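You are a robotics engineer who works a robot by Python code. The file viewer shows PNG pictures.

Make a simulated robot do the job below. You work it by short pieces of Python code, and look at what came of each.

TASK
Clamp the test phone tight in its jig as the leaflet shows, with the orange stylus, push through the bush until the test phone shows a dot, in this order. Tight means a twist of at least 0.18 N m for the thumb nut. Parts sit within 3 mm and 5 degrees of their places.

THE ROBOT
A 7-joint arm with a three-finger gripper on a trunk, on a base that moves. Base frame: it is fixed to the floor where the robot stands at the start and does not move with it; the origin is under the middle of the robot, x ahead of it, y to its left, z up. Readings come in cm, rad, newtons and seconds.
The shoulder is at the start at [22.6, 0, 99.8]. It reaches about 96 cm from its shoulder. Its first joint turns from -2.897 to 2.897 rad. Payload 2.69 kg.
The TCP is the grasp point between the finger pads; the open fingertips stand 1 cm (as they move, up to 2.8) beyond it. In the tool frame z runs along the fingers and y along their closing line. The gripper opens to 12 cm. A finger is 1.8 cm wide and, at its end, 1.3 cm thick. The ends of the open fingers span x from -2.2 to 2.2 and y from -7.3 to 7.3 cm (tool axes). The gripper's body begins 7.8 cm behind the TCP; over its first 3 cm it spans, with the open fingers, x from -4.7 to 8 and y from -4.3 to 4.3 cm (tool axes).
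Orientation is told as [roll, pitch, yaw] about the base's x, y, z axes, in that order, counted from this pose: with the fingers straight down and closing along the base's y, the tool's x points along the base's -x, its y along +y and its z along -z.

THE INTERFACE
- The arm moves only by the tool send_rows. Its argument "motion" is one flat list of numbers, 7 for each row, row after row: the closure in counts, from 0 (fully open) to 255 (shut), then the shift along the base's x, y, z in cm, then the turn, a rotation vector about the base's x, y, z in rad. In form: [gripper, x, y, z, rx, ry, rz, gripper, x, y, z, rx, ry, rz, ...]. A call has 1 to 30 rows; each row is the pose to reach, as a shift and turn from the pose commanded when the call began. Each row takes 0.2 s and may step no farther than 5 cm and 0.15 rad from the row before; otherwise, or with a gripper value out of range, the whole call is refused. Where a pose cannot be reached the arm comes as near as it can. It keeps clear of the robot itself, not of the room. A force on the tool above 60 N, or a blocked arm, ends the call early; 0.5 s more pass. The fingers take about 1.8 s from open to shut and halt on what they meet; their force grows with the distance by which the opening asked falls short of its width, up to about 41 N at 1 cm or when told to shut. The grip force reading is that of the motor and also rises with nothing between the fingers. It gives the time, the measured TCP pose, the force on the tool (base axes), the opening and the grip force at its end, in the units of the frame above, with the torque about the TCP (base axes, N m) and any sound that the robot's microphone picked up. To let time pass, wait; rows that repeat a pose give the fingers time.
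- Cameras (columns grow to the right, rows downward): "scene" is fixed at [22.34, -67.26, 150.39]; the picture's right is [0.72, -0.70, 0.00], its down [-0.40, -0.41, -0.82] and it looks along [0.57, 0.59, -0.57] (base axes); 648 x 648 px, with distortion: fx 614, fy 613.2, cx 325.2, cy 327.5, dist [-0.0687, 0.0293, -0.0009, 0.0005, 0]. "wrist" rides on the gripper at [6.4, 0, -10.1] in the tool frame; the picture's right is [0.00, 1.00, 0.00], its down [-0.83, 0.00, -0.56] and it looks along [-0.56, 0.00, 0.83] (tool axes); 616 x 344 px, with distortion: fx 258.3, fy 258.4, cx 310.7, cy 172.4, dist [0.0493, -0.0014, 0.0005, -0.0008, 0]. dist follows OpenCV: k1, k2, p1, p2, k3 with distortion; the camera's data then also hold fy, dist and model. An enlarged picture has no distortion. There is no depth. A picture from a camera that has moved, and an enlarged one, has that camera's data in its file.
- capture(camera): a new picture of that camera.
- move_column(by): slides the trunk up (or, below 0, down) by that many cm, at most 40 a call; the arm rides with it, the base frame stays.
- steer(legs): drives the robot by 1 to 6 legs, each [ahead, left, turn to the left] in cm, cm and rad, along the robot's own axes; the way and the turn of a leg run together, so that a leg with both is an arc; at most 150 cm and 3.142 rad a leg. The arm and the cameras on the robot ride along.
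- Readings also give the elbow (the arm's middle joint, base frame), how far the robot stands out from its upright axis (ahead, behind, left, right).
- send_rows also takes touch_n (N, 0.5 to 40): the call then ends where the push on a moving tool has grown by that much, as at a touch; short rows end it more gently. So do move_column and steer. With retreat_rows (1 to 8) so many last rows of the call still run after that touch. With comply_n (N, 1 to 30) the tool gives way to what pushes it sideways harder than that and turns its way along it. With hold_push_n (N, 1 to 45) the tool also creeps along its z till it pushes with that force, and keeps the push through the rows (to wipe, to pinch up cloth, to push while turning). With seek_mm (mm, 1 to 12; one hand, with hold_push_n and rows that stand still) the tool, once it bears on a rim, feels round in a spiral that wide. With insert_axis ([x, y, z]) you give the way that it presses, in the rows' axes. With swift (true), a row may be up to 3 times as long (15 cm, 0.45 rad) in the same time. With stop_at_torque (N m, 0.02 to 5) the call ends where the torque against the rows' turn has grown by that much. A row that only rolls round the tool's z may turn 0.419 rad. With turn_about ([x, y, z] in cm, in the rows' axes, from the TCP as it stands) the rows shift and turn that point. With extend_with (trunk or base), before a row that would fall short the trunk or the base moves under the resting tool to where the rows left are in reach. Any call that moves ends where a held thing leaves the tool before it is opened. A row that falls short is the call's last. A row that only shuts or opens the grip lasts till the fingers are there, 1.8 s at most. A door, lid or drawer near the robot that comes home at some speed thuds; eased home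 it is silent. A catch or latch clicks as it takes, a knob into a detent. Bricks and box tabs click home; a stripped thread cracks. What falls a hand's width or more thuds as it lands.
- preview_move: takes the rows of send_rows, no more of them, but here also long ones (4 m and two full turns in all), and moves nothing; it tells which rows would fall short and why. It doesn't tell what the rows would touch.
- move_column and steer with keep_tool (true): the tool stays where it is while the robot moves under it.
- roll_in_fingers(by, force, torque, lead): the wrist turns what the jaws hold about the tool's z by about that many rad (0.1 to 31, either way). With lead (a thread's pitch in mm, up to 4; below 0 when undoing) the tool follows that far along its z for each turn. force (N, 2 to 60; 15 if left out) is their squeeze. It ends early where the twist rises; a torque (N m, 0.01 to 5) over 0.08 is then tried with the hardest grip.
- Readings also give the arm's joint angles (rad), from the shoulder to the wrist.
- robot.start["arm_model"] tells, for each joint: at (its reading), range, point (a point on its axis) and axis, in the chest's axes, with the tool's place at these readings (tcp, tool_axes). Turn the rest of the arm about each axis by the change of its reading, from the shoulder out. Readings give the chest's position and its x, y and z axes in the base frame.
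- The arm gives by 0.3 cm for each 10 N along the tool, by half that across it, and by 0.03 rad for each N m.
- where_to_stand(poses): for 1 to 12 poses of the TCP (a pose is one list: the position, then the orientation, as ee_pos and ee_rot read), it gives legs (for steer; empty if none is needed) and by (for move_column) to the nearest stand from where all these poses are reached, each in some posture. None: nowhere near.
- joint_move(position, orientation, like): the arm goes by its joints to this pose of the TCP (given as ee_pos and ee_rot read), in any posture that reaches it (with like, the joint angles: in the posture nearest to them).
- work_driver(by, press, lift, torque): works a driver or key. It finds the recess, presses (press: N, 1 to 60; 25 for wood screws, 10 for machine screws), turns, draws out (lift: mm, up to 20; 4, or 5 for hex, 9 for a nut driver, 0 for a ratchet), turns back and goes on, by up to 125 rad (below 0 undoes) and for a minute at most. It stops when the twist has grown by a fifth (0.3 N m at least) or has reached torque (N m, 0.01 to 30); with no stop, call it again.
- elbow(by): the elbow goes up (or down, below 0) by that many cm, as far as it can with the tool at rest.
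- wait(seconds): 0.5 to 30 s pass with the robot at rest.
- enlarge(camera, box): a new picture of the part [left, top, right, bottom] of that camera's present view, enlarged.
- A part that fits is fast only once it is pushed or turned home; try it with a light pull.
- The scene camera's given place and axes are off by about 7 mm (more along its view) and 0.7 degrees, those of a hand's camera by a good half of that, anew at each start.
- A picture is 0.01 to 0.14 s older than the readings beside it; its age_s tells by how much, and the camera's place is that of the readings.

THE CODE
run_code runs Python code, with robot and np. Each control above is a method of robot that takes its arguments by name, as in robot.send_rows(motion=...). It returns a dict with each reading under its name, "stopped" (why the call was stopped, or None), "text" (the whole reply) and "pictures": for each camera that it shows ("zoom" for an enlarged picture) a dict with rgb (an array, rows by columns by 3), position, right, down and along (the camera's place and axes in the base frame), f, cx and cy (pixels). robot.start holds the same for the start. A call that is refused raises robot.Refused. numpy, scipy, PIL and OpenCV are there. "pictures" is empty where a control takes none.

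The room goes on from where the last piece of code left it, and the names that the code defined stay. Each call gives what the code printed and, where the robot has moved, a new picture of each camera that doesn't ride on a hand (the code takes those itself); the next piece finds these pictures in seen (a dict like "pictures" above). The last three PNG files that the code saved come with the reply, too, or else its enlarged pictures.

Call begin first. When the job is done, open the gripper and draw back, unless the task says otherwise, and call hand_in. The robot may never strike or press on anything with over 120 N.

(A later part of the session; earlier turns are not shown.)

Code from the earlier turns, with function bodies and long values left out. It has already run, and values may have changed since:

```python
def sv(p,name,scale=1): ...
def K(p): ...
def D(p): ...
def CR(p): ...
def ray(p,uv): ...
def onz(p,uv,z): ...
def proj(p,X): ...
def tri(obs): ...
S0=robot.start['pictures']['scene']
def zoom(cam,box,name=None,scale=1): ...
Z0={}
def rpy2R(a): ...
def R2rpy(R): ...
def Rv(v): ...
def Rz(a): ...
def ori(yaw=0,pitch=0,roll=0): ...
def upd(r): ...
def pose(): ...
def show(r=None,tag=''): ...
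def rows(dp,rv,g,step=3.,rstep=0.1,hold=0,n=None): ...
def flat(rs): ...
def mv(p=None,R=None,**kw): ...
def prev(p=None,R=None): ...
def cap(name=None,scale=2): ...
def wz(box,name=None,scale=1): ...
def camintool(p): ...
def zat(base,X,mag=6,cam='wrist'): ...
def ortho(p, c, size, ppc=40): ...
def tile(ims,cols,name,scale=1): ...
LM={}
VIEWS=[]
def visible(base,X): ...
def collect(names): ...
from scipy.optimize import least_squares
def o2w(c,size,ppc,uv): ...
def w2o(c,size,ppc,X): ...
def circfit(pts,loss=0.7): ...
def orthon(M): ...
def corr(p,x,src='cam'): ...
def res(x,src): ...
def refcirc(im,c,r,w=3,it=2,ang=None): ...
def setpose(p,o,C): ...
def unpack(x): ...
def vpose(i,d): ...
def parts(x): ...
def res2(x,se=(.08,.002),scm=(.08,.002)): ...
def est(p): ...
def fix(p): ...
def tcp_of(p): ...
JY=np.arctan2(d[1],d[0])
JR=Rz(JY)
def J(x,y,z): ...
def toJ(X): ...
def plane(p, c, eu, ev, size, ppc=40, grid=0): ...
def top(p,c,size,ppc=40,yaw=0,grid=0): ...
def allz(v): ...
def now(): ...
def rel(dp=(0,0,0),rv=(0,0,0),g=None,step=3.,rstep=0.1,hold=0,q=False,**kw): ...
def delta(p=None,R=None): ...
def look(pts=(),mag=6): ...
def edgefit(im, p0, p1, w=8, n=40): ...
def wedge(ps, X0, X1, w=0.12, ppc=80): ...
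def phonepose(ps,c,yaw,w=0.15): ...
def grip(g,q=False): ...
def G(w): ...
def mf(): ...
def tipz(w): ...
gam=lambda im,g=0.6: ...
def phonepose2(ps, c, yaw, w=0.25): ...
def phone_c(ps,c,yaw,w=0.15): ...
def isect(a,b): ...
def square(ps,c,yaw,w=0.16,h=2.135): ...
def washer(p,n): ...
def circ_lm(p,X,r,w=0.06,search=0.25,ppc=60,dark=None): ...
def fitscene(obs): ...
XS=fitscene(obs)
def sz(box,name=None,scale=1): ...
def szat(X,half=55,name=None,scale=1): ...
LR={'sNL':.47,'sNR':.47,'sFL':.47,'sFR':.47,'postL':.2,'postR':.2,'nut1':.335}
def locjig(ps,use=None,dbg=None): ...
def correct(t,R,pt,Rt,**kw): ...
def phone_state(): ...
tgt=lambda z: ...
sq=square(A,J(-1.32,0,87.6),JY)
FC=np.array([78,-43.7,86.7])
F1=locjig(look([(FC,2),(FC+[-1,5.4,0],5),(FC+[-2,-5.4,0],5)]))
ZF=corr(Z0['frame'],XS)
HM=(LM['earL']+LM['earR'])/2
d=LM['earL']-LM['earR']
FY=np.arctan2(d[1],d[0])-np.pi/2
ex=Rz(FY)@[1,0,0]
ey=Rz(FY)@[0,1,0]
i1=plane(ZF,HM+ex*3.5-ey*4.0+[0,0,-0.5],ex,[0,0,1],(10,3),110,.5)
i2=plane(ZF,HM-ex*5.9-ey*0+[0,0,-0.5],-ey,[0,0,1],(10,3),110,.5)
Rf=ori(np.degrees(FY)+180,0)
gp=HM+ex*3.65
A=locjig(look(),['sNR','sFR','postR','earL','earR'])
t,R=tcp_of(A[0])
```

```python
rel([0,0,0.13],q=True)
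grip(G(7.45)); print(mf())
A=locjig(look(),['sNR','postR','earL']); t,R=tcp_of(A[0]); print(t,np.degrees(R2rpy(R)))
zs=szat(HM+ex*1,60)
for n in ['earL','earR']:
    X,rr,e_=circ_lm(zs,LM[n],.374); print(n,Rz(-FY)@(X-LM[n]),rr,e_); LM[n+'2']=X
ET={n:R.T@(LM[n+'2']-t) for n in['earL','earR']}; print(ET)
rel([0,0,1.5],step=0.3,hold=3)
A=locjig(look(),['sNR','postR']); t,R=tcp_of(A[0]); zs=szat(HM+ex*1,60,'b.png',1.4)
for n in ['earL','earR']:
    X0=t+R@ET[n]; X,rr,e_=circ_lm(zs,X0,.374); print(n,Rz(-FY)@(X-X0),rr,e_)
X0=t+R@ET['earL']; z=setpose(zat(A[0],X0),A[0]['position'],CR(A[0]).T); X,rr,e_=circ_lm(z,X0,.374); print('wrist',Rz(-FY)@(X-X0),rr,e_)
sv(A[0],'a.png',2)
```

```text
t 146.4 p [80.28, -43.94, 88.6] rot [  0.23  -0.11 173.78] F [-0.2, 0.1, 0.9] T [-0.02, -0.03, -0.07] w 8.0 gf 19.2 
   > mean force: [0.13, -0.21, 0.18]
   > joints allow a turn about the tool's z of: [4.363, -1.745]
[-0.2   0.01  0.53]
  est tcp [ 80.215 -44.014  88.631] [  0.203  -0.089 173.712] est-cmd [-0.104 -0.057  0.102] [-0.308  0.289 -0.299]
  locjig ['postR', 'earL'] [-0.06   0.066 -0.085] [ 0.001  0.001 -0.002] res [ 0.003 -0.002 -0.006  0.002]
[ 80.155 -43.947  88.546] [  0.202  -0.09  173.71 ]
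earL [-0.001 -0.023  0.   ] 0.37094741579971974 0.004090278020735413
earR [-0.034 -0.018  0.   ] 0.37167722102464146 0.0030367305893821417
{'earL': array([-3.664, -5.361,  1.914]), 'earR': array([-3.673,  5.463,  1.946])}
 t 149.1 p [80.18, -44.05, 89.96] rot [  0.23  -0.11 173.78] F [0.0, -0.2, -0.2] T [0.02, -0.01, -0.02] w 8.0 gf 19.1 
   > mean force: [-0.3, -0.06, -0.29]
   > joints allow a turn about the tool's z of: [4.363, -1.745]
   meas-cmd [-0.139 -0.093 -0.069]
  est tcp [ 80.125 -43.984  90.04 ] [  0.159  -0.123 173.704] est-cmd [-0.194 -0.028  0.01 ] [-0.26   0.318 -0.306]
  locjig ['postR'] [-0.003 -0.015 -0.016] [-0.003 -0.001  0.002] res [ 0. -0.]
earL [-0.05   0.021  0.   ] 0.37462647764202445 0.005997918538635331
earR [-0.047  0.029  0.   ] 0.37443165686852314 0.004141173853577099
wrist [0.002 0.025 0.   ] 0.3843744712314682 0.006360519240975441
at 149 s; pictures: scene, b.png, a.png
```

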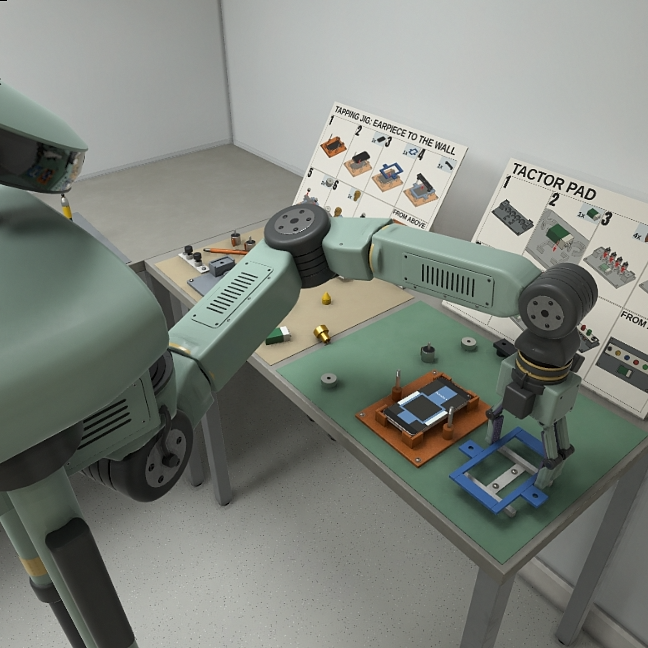

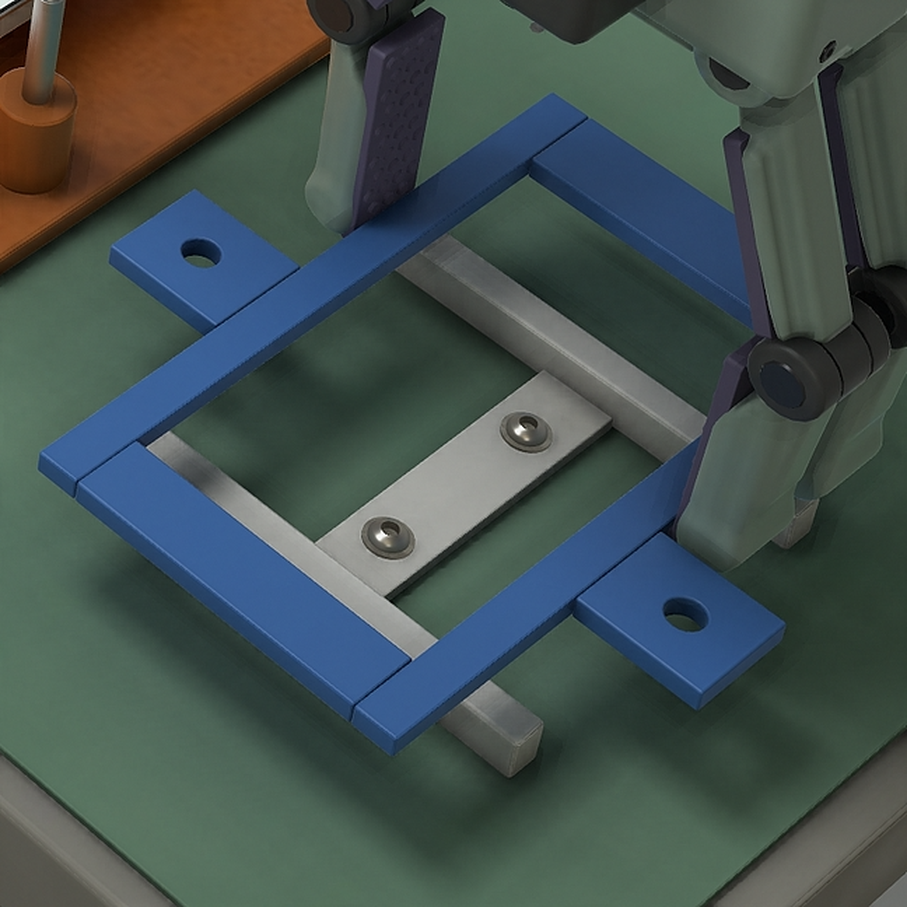

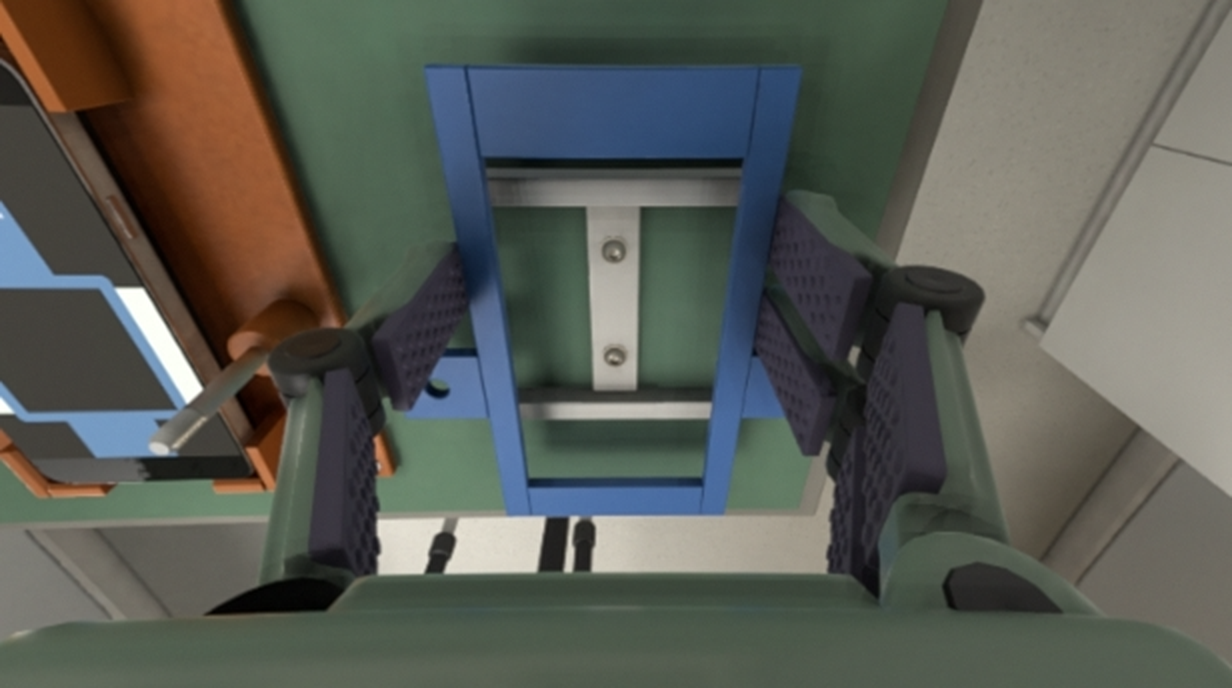

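```python
SQ0=sq; print(toJ(SQ0[0]))
def locjig(ps,use=None,dbg=None,usesq=False):
    b=ps[0]; obs=[];ims=[]
    for n in (LR if use is None else use):
        if visible(b,LM[n]):
            z=setpose(zat(b,LM[n]),b['position'],CR(b).T)
            try: X,rr,e_=circ_lm(z,LM[n],LR[n])
            except Exception as ex: continue
            ok=abs(rr-LR[n])<0.025 and e_<0.007
            if ok: obs.append((n,z,proj(z,X)))
            ims.append(ortho(z,X,(2,2),60))
    if usesq:
        z=setpose(zat(b,SQ0[0],2.5),b['position'],CR(b).T); s_=square([b,z],SQ0[0],SQ0[1],w=0.2)
        if np.abs(s_[2]-SQ0[2]).max()<0.06:
            for k in range(4): LM['q%d'%k]=SQ0[3][k]; obs.append(('q%d'%k,z,proj(z,s_[3][k])))
        else: print('square bad',s_[2])
    if dbg: tile(ims,8,dbg)
    o0=b['position'];C0=CR(b).T
    def f(x):
        out=list(x[:3]/0.06)+list(x[3:]/0.0008)
        for n,z,uv in obs:
            q=setpose(z,o0+x[:3],Rv(x[3:])@C0); out+=list((proj(q,LM[n])-uv)/z['f']*np.linalg.norm(LM[n]-o0)/0.01)
        return out
    s_=least_squares(f,np.zeros(6),x_scale=[.05]*3+[.001]*3,loss='soft_l1',f_scale=2)
    print('  locjig',[o[0] for o in obs],s_.x[:3],np.degrees(s_.x[3:]),'maxres',np.round(np.abs(s_.fun[6:]*0.01).max(),3) if obs else None)
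    return [setpose(p,o0+s_.x[:3],Rv(s_.x[3:])@C0) for p in ps]
ET['earL']+=[0,-0.025,0];ET['earR']+=[0,-0.025,0]
EM=(ET['earL']+ET['earR'])/2
PM=(LM['postL']+LM['postR'])/2
Rf2=ori(173.74+np.degrees(JY-FY),-0.09,0.2)
def ftg(zb): # TCP for frame bottom at zb
    return np.array([PM[0],PM[1],zb+0.5])-Rf2@EM
rel([0,0,6],step=1.2,q=True)
mv(ftg(93.6),Rf2,step=1.5,q=True); mv(ftg(92.3),Rf2,step=0.6,hold=2,q=True)
def frame_state(name=None):
    A=locjig(look(),['nut1','sNL','sNR'],usesq=True); t,R=tcp_of(A[0]); zs=szat(t+R@EM,55,name,1.4); er=[]
    for n,m in [('earL','postL'),('earR','postR')]:
        X0=t+R@ET[n]; X,rr,e_=circ_lm(zs,X0,.374); print(n,'wrist',JR.T@(X0-LM[m]),'scene',JR.T@(X-LM[m]),round(rr,3),round(e_,3)); er.append((X0-LM[m],X-LM[m]))
    print('   rpy',np.degrees(R2rpy(R)))
    return A,t,R,np.array(er)
A,t,R,er=frame_state('b.png'); sv(A[0],'a.png',2)
```

```text
[-1.336 -0.044 87.6  ]
  est tcp [ 82.701 -28.358  94.676] [  0.49   -0.41  173.664] est-cmd [-0.175 -0.044 -0.047] [-0.253  0.35  -0.077]
  locjig ['nut1', 'q0', 'q1', 'q2', 'q3'] [-0.024  0.062 -0.006] [0.026 0.01  0.019] maxres 0.007
earL wrist [-0.193 -0.005  1.218] scene [-0.178  0.001  1.218] 0.367 0.006
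earR wrist [-0.232 -0.009  1.286] scene [-0.199  0.005  1.286] 0.37 0.003
   rpy [  0.466  -0.423 173.684]
at 154 s; pictures: scene, b.png, a.png
```

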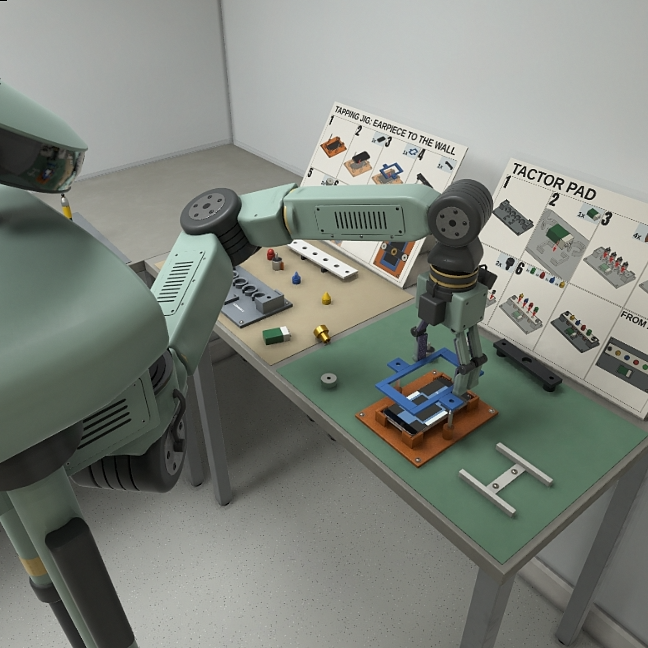

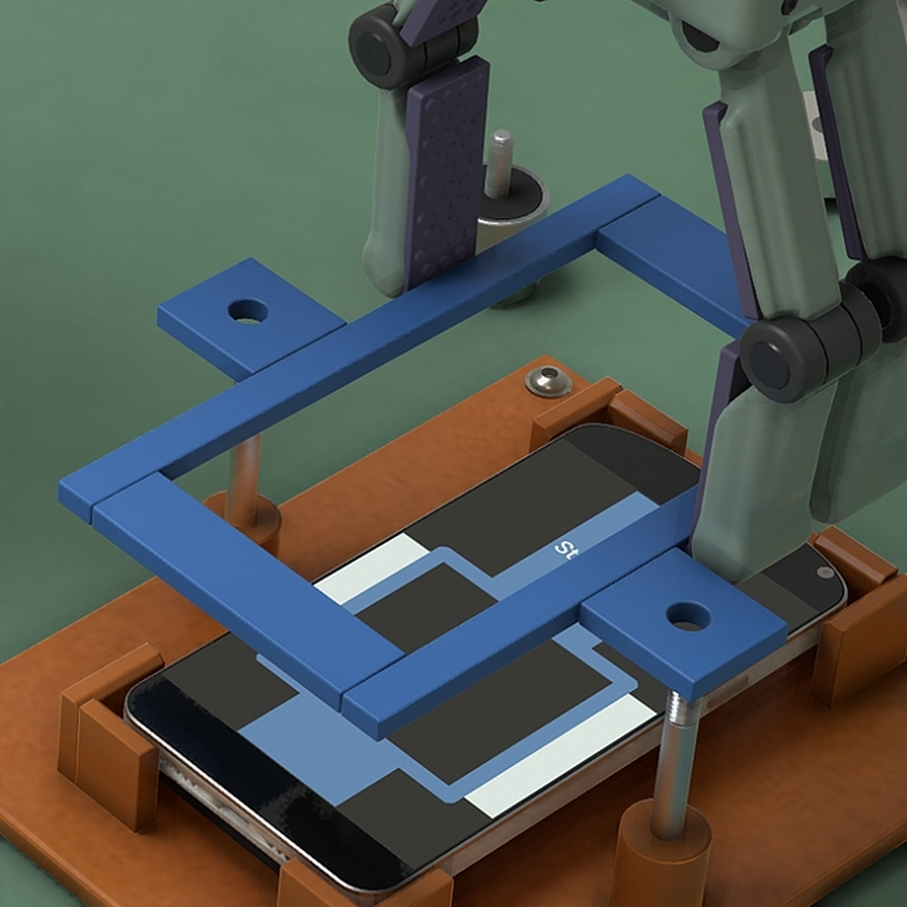

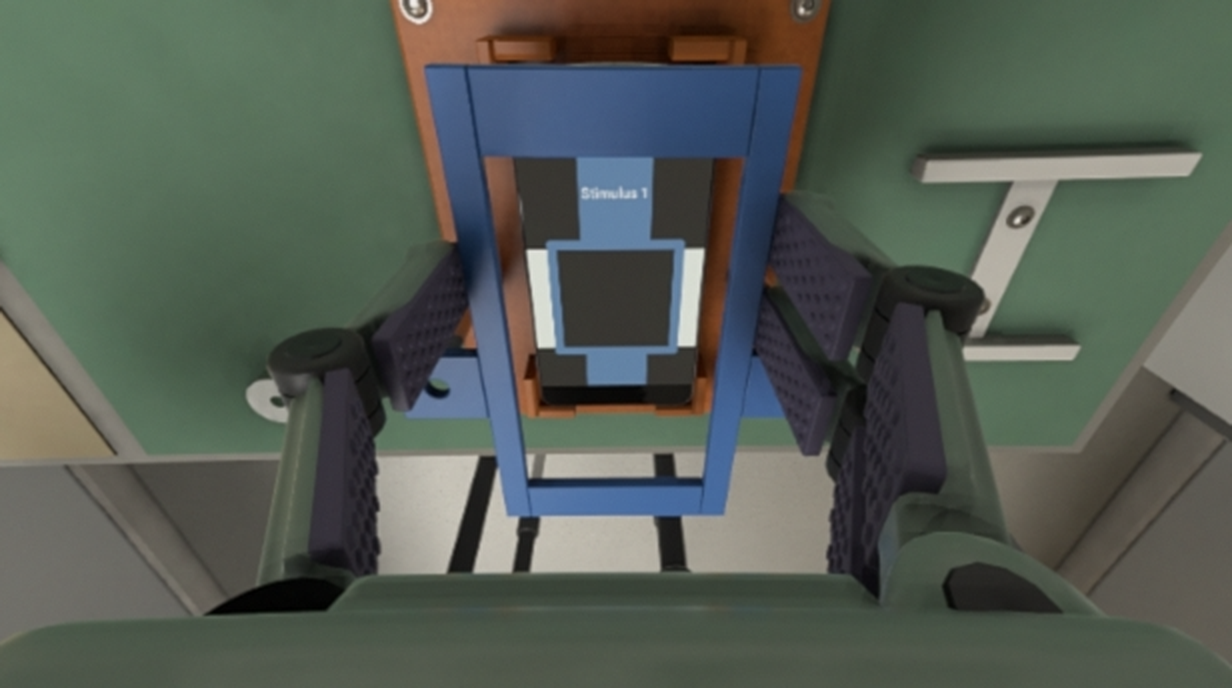

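```python
m=er.mean((0,1)); rel([-m[0],-m[1],-0.5],step=0.25,hold=2,q=True)
A,t,R,er=frame_state('b.png')
```

```text
est tcp [ 82.934 -28.342  94.053] [  0.489  -0.337 173.587] est-cmd [-0.142 -0.009 -0.171] [-0.26   0.278 -0.154]
  locjig ['nut1', 'q0', 'q1', 'q2', 'q3'] [0.02  0.033 0.023] [0.045 0.013 0.058] maxres 0.011
earL wrist [0.088 0.014 0.621] scene [ 0.098 -0.     0.621] 0.367 0.006
earR wrist [0.042 0.011 0.685] scene [0.077 0.014 0.685] 0.368 0.002
   rpy [  0.446  -0.355 173.646]
at 155 s; pictures: scene, b.png
```

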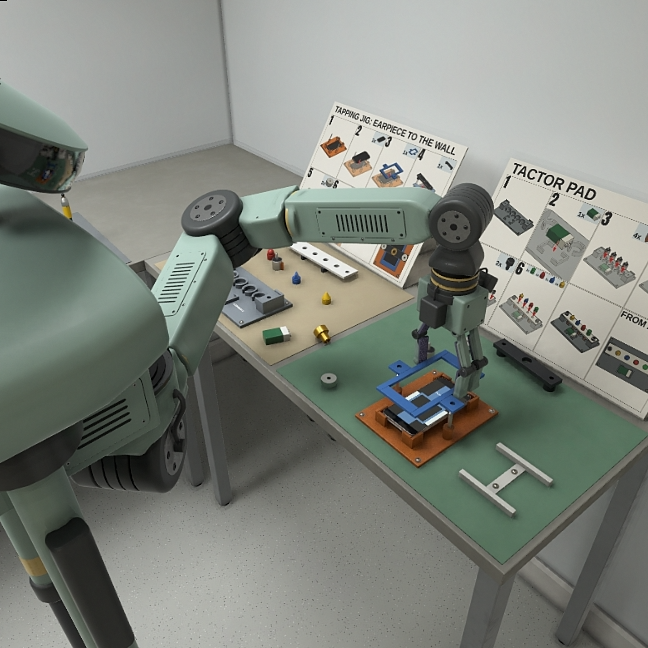

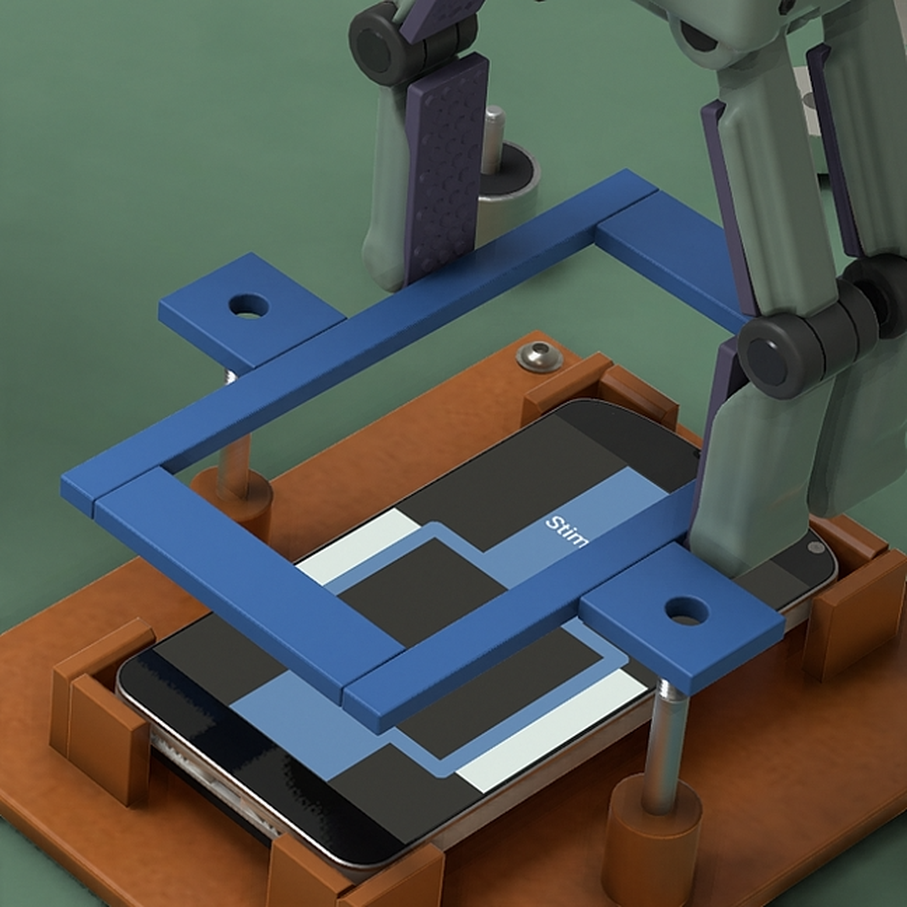

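```python
rel([-0.05,0,-0.75],step=0.08,touch_n=2.5,hold=2)
A,t,R,er=frame_state('b.png'); print(mf())
```

```text
t 158.0 p [82.87, -28.23, 93.51] rot [  0.52  -0.4  173.72] F [1.0, -0.1, -0.6] T [0.0, 0.01, 0.01] w 8.0 gf 19.0 
   > mean force: [0.19, 0.05, -0.77]
   > joints allow a turn about the tool's z of: [4.189, -1.92]
   meas-cmd [-0.156  0.104  0.036]
  est tcp [ 82.819 -28.295  93.574] [  0.536  -0.388 173.648] est-cmd [-0.206  0.039  0.1  ] [-0.302  0.333 -0.093]
  locjig ['nut1', 'q0', 'q1', 'q2', 'q3'] [ 0.125 -0.008 -0.088] [ 0.036 -0.011  0.043] maxres 0.008
earL wrist [0.077 0.015 0.025] scene [ 0.06  -0.006  0.025] 0.369 0.006
earR wrist [0.039 0.012 0.099] scene [0.034 0.003 0.099] 0.372 0.004
   rpy [  0.5    -0.381 173.691]
[-0.37  0.15 -0.31]
at 159 s; pictures: scene, b.png
```

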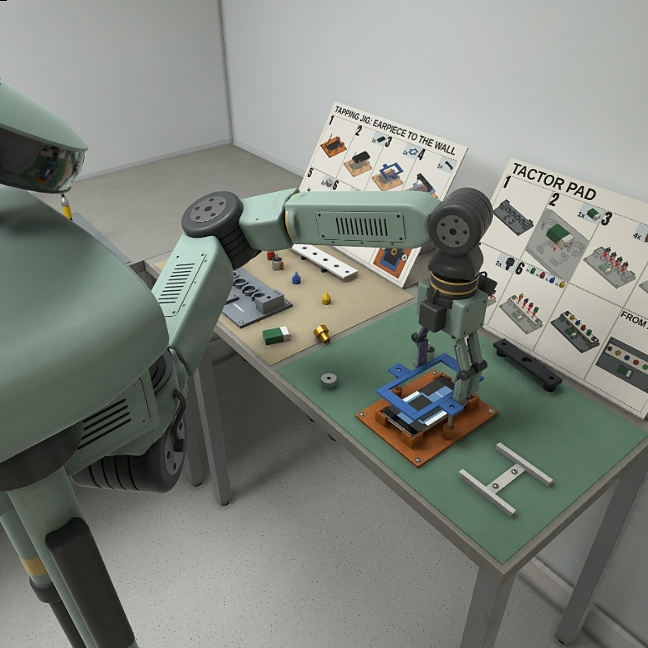

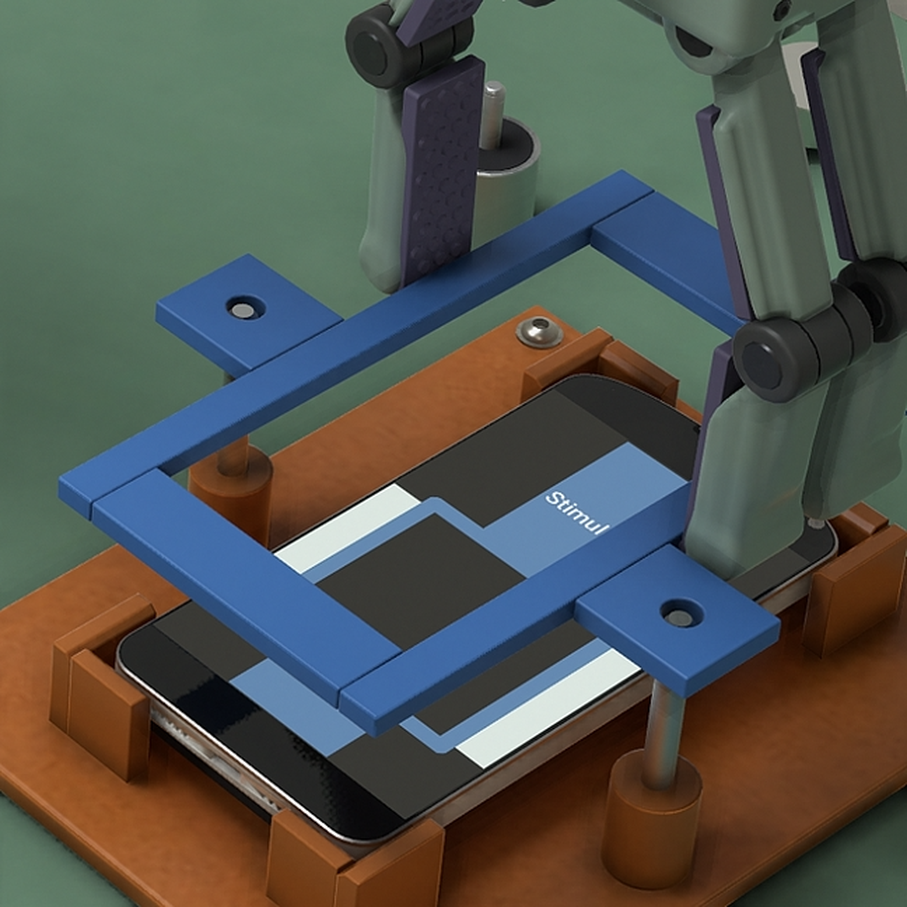

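```python
r=rel([-0.03,0,-3.0],step=0.2,touch_n=3,hold=2)
A,t,R,er=frame_state(); print(mf())
if not r['stopped']:
    r=rel([0,0,-0.7],step=0.05,touch_n=2)
    A,t,R,er=frame_state('b.png'); print(mf())
```

```text
t 160.6 p [83.06, -28.21, 92.89] rot [  0.52  -0.4  173.72] F [-0.1, 0.7, 0.5] T [0.0, 0.0, 0.01] w 8.0 gf 18.8 STOP:stopped in row 6: the force on the tool changed by as much as was asked; the commanded pose now lies on the row's line, as far along as the tool got
   > joints allow a turn about the tool's z of: [4.189, -1.92]
   > stopped in row 6: the force on the tool changed by as much as was asked; the commanded pose now lies on the row's line, as far along as the tool got
   meas-cmd [0.167 0.074 0.022]
  est tcp [ 82.893 -28.284  92.868] [  0.512  -0.421 173.722] est-cmd [0. 0. 0.] [0. 0. 0.]
  locjig ['nut1', 'sNR', 'q0', 'q1', 'q2', 'q3'] [ 0.068  0.063 -0.067] [ 0.011  0.021 -0.006] maxres 0.019
earL wrist [ 0.075  0.097 -0.653] scene [ 0.084  0.095 -0.653] 0.377 0.013
earR wrist [ 0.042  0.094 -0.578] scene [ 0.045  0.102 -0.578] 0.368 0.009
   rpy [  0.503  -0.442 173.716]
[-0.09 -0.19 -0.02]
at 162 s; pictures: scene, 460_zoom.png, 461_zoom.png, 462_zoom.png
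```

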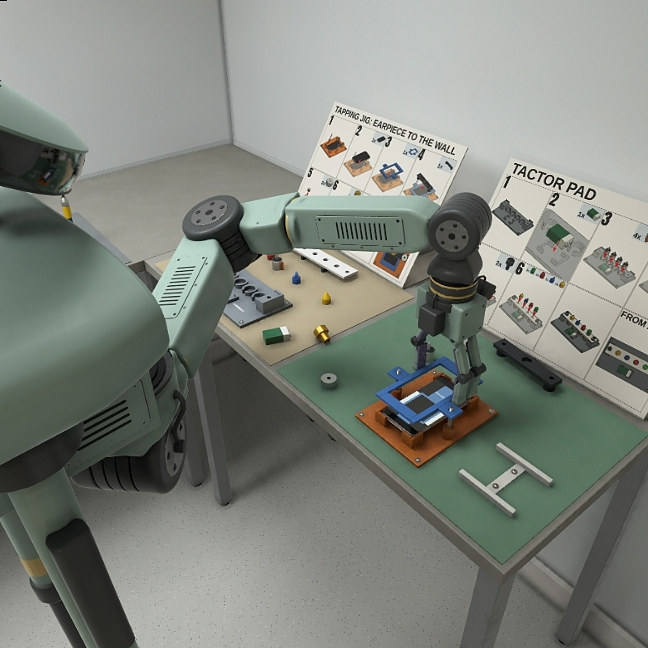

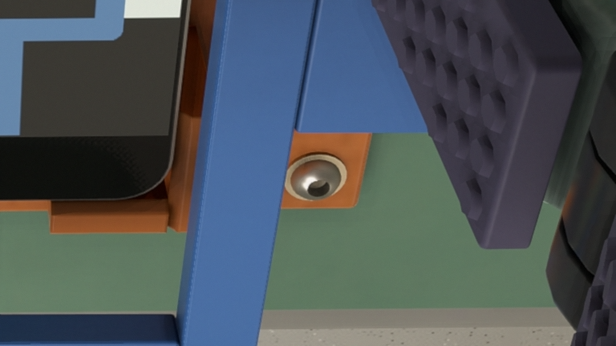

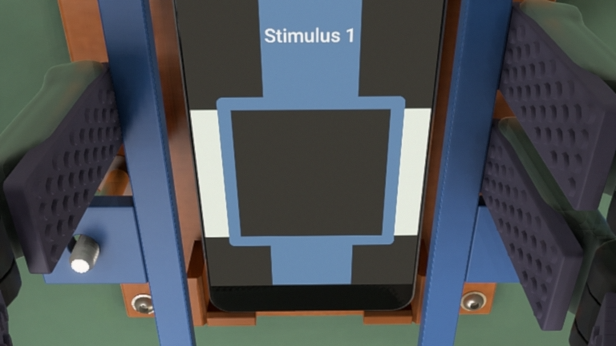

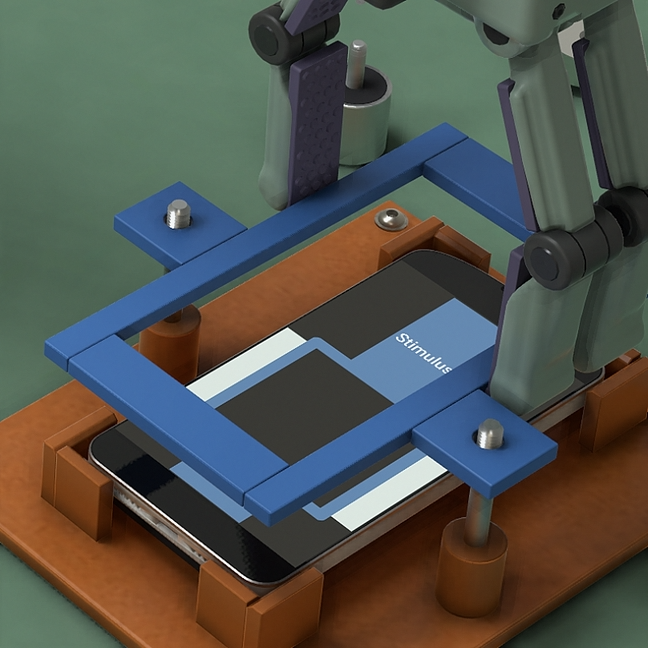

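```python
for k in range(5):
    m=er.mean((0,1)); h=m[2]+91.52-88.1
    if h<0.45: break
    r=rel([-m[0]*0.8,-m[1]*0.8,-0.15],q=True)
    r=rel([0,0,-min(h-0.45,1.2)],step=0.15,touch_n=3.5,hold=1,q=True)
    A,t,R,er=frame_state(); print(mf())
zs=szat(J(0,0,88),60,'b.png',1.4)
```

```text
est tcp [ 82.835 -28.324  91.565] [  0.586  -0.284 173.815] est-cmd [-0.001  0.031  0.048] [-0.088 -0.128  0.094]
  locjig ['nut1', 'sNL', 'sNR', 'q0', 'q1', 'q2', 'q3'] [-0.015  0.032 -0.063] [0.013 0.041 0.052] maxres 0.015
earL wrist [-0.071 -0.007 -1.964] scene [-0.042 -0.007 -1.964] 0.385 0.005
earR wrist [-0.075 -0.011 -1.875] scene [-0.045 -0.019 -1.875] 0.383 0.006
   rpy [  0.578  -0.327 173.867]
[ 1.71 -0.31  0.01]
  est tcp [ 82.94  -28.365  90.241] [  0.593  -0.381 173.692] est-cmd [ 0.057 -0.013 -0.076] [-0.084 -0.031 -0.03 ]
  locjig ['nut1', 'sNL', 'sNR', 'q0', 'q1', 'q2', 'q3'] [ 0.003 -0.003 -0.042] [0.078 0.038 0.02 ] maxres 0.018
earL wrist [ 0.069 -0.042 -3.254] scene [ 0.103 -0.02  -3.254] 0.383 0.008
earR wrist [ 0.035 -0.045 -3.176] scene [ 0.075 -0.024 -3.176] 0.389 0.007
   rpy [  0.519  -0.427 173.712]
[ 0.18  0.13 -0.02]
at 169 s; pictures: scene, b.png
```

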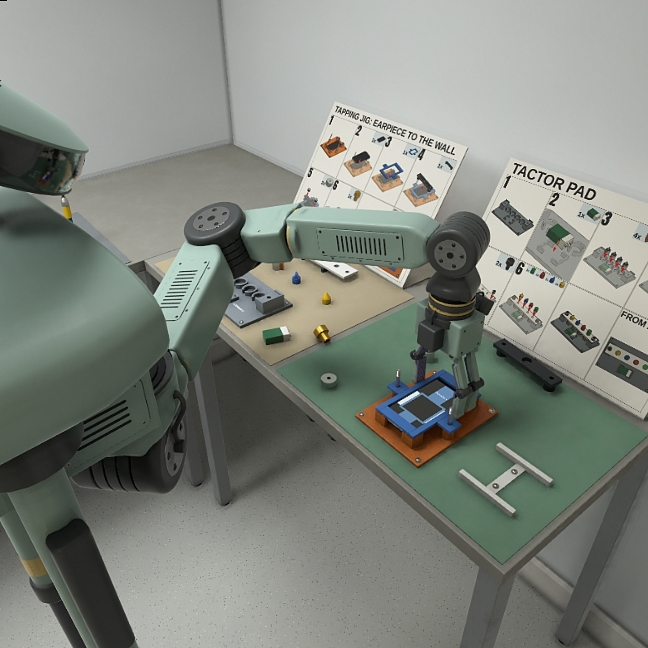

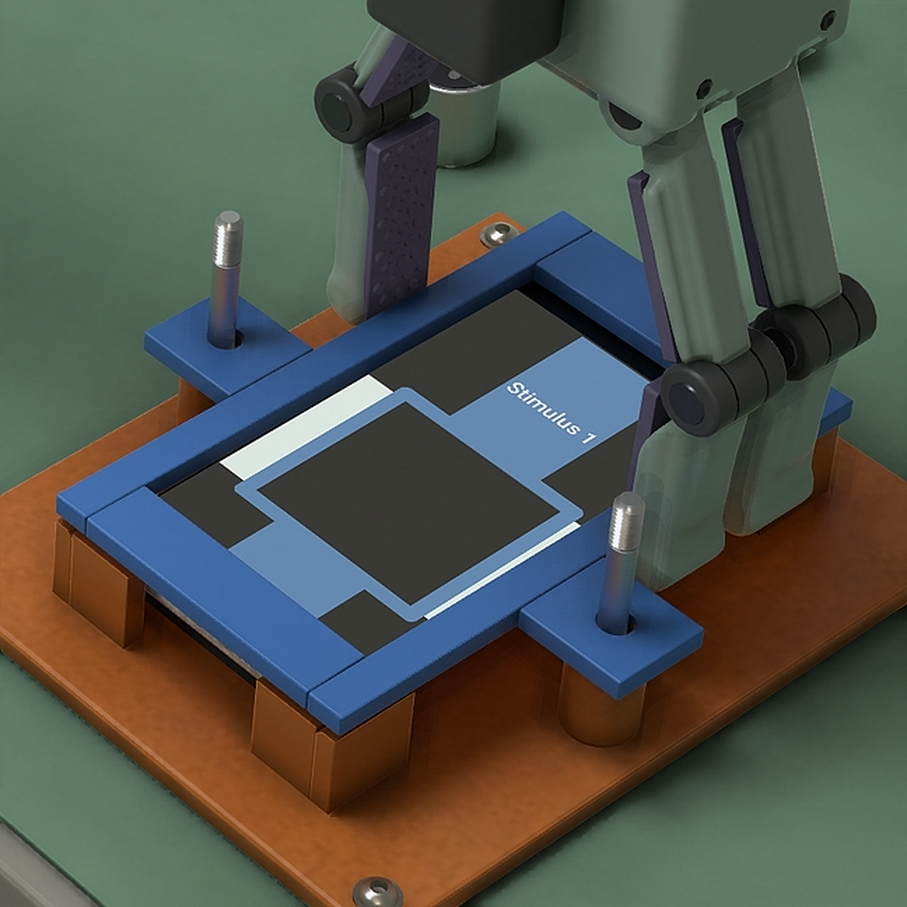

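```python
r=rel([-0.04,0.02,-0.4],step=0.04,touch_n=2); print(mf())
grip(G(9.0)); print(mf())
rel([0,0,8],step=1.0,touch_n=6,q=True)
zs=szat(J(0,0,88),60,'a.png',1.4)
grip(G(7),True)
mv([90,-33,100],ori(90,0),q=True)
BC=np.array([103,-32.5,87.0])
mv([98,-33,97],ori(84,12),hold=2,q=True)
B1=locjig(look([(BC,2),(BC+[0.6,5.4,0],5),(BC+[-.6,-5.4,0],5)]),['sFL','sFR']); sv(B1[0],'b.png',2)
ZB=szat(BC,55,'c.png',1.4)
```

```text
t 170.0 p [83.01, -28.39, 90.24] rot [  0.57  -0.29 173.72] F [0.1, 0.1, 1.0] T [0.02, -0.04, 0.02] w 8.0 gf 19.2 STOP:stopped in row 5: the force on the tool changed by as much as was asked; the commanded pose now lies on the row's line, as far along as the tool got
   > joints allow a turn about the tool's z of: [4.189, -1.92]
   > stopped in row 5: the force on the tool changed by as much as was asked; the commanded pose now lies on the row's line, as far along as the tool got
   meas-cmd [ 0.025 -0.022  0.063]
[-1.52  1.26  0.06]
 t 172.0 p [82.97, -28.43, 89.99] rot [  0.34  -0.4  173.55] F [-0.9, -0.4, -0.6] T [0.0, -0.02, 0.0] w 8.92 gf 0.0 
   > mean force: [-0.47, 0.42, -0.1]
   > joints allow a turn about the tool's z of: [4.189, -1.92]
[0.29 0.05 0.09]
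  est tcp [ 97.952 -33.223  96.994] [-0.222 12.088 83.797] est-cmd [-0.048 -0.223 -0.006] [-0.111 -0.207 -0.157]
  locjig ['sFR'] [ 0.102 -0.024 -0.037] [-0.006 -0.022  0.001] maxres 0.002
at 183 s; pictures: scene, a.png, b.png, c.png
```

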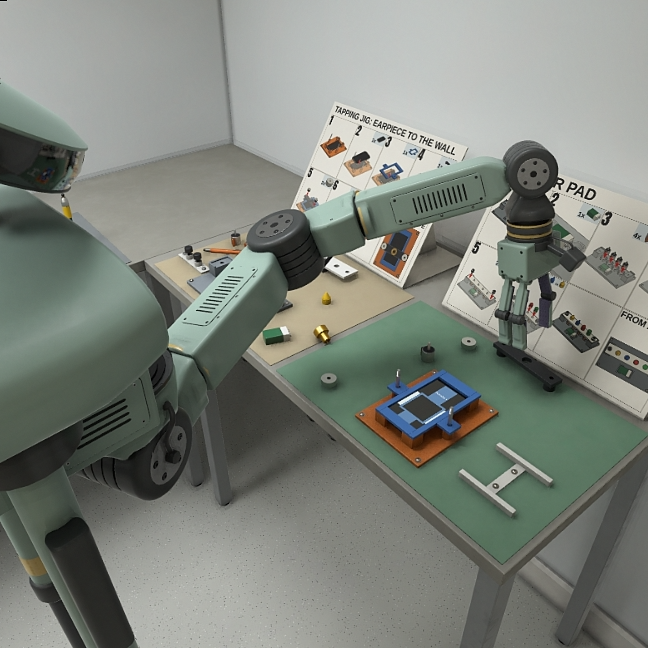

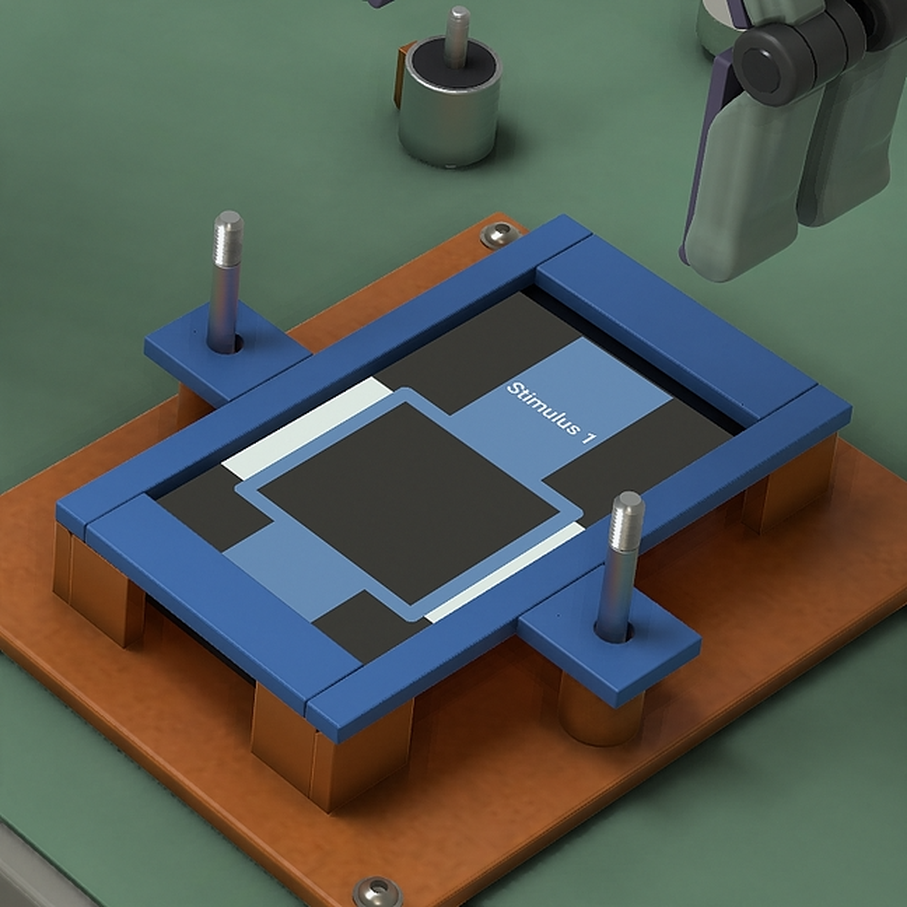

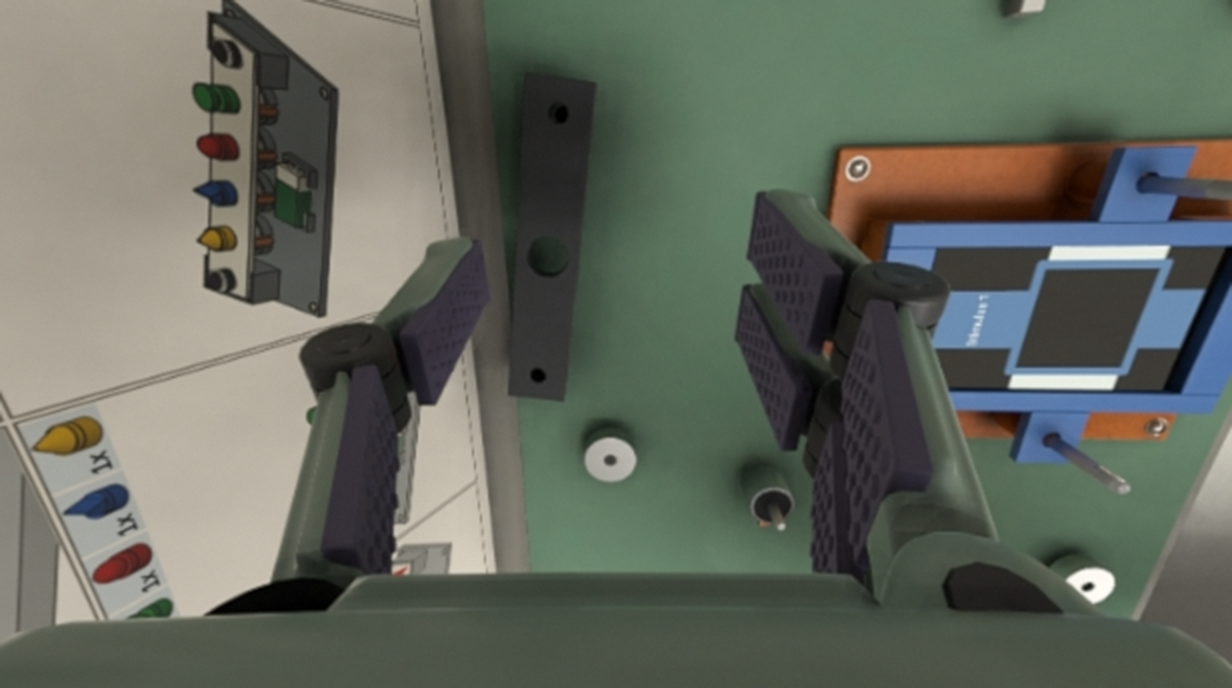

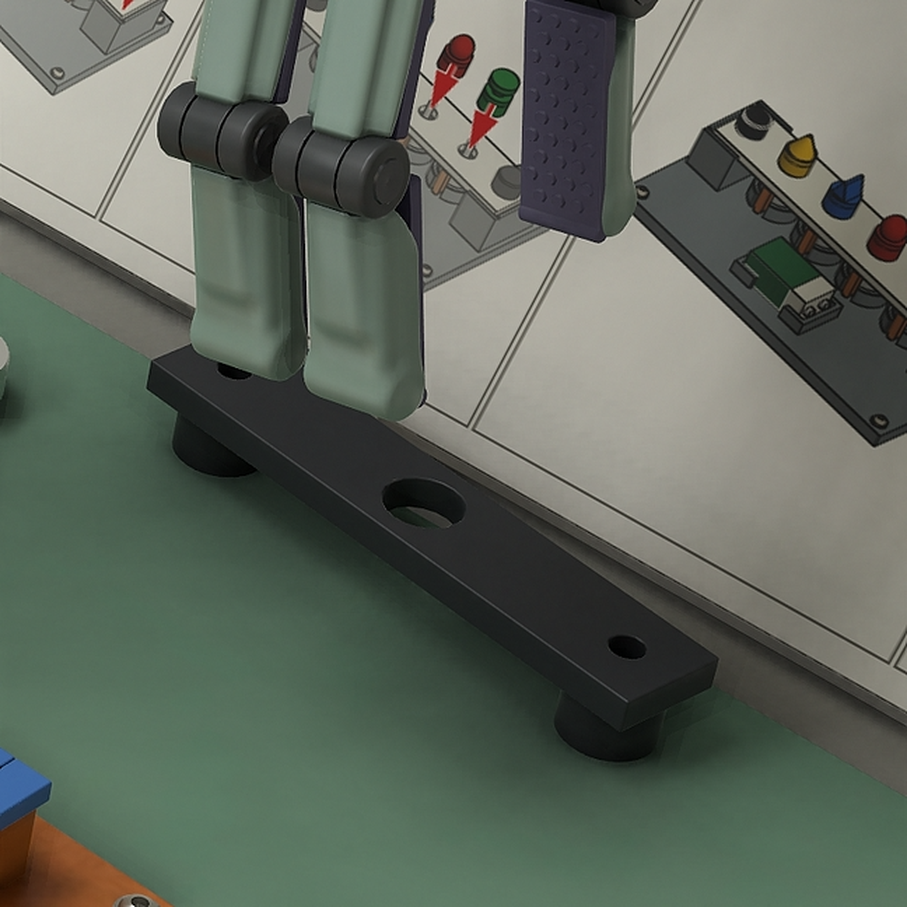

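```python
up=lambda uv,s:(np.array(uv,float)+.5)/s-.5
ZB0=corr(Z0['bridge'],XS); sv({'rgb':gam(ZB0['rgb'],0.7)},'a.png',1.5)
Xc,e2=tri([(B1[0],up((548,256),2)),(ZB,up((424,502),1.4))]); print(Xc,e2)
Xr,e2=tri([(B1[0],up((558,113),2)),(ZB,up((627,647),1.4))]); print(Xr,e2)
Xl=onz(B1[0],up((538,375),2),Xc[2]); print(Xl)
S0c=corr(S0,XS)
Xn,e2=tri([(B1[0],up((610,460),2)),(S0c,(469,342))]); print('nut2',Xn,e2)
# leaflet points
print('leaflet corner',tri([(B1[0],up((325,315),2)),(ZB,up((638,190),1.4))]))
for uv in [(443,302),(646,417)]: print('bottom',onz(S0c,uv,85.2))
bp=[setpose(zat(B1[0],X,6),B1[0]['position'],CR(B1[0]).T) for X in (Xl,Xc,Xr,Xn)]
tile([gam(b['rgb'],0.7) for b in bp],2,'b.png')
```

```text
[100.939 -33.024  87.324] [0.004, 0.004]
[ 99.718 -38.258  87.258] [0.005, 0.005]
[102.236 -27.738  87.324]
nut2 [ 99.601 -22.405  86.381] [0.092, 0.092]
leaflet corner (array([108.172, -32.735,  91.496]), [0.177, 0.177])
bottom [108.434 -10.384  85.2  ]
bottom [104.018 -52.606  85.2  ]
at 183 s; pictures: a.png, b.png
```

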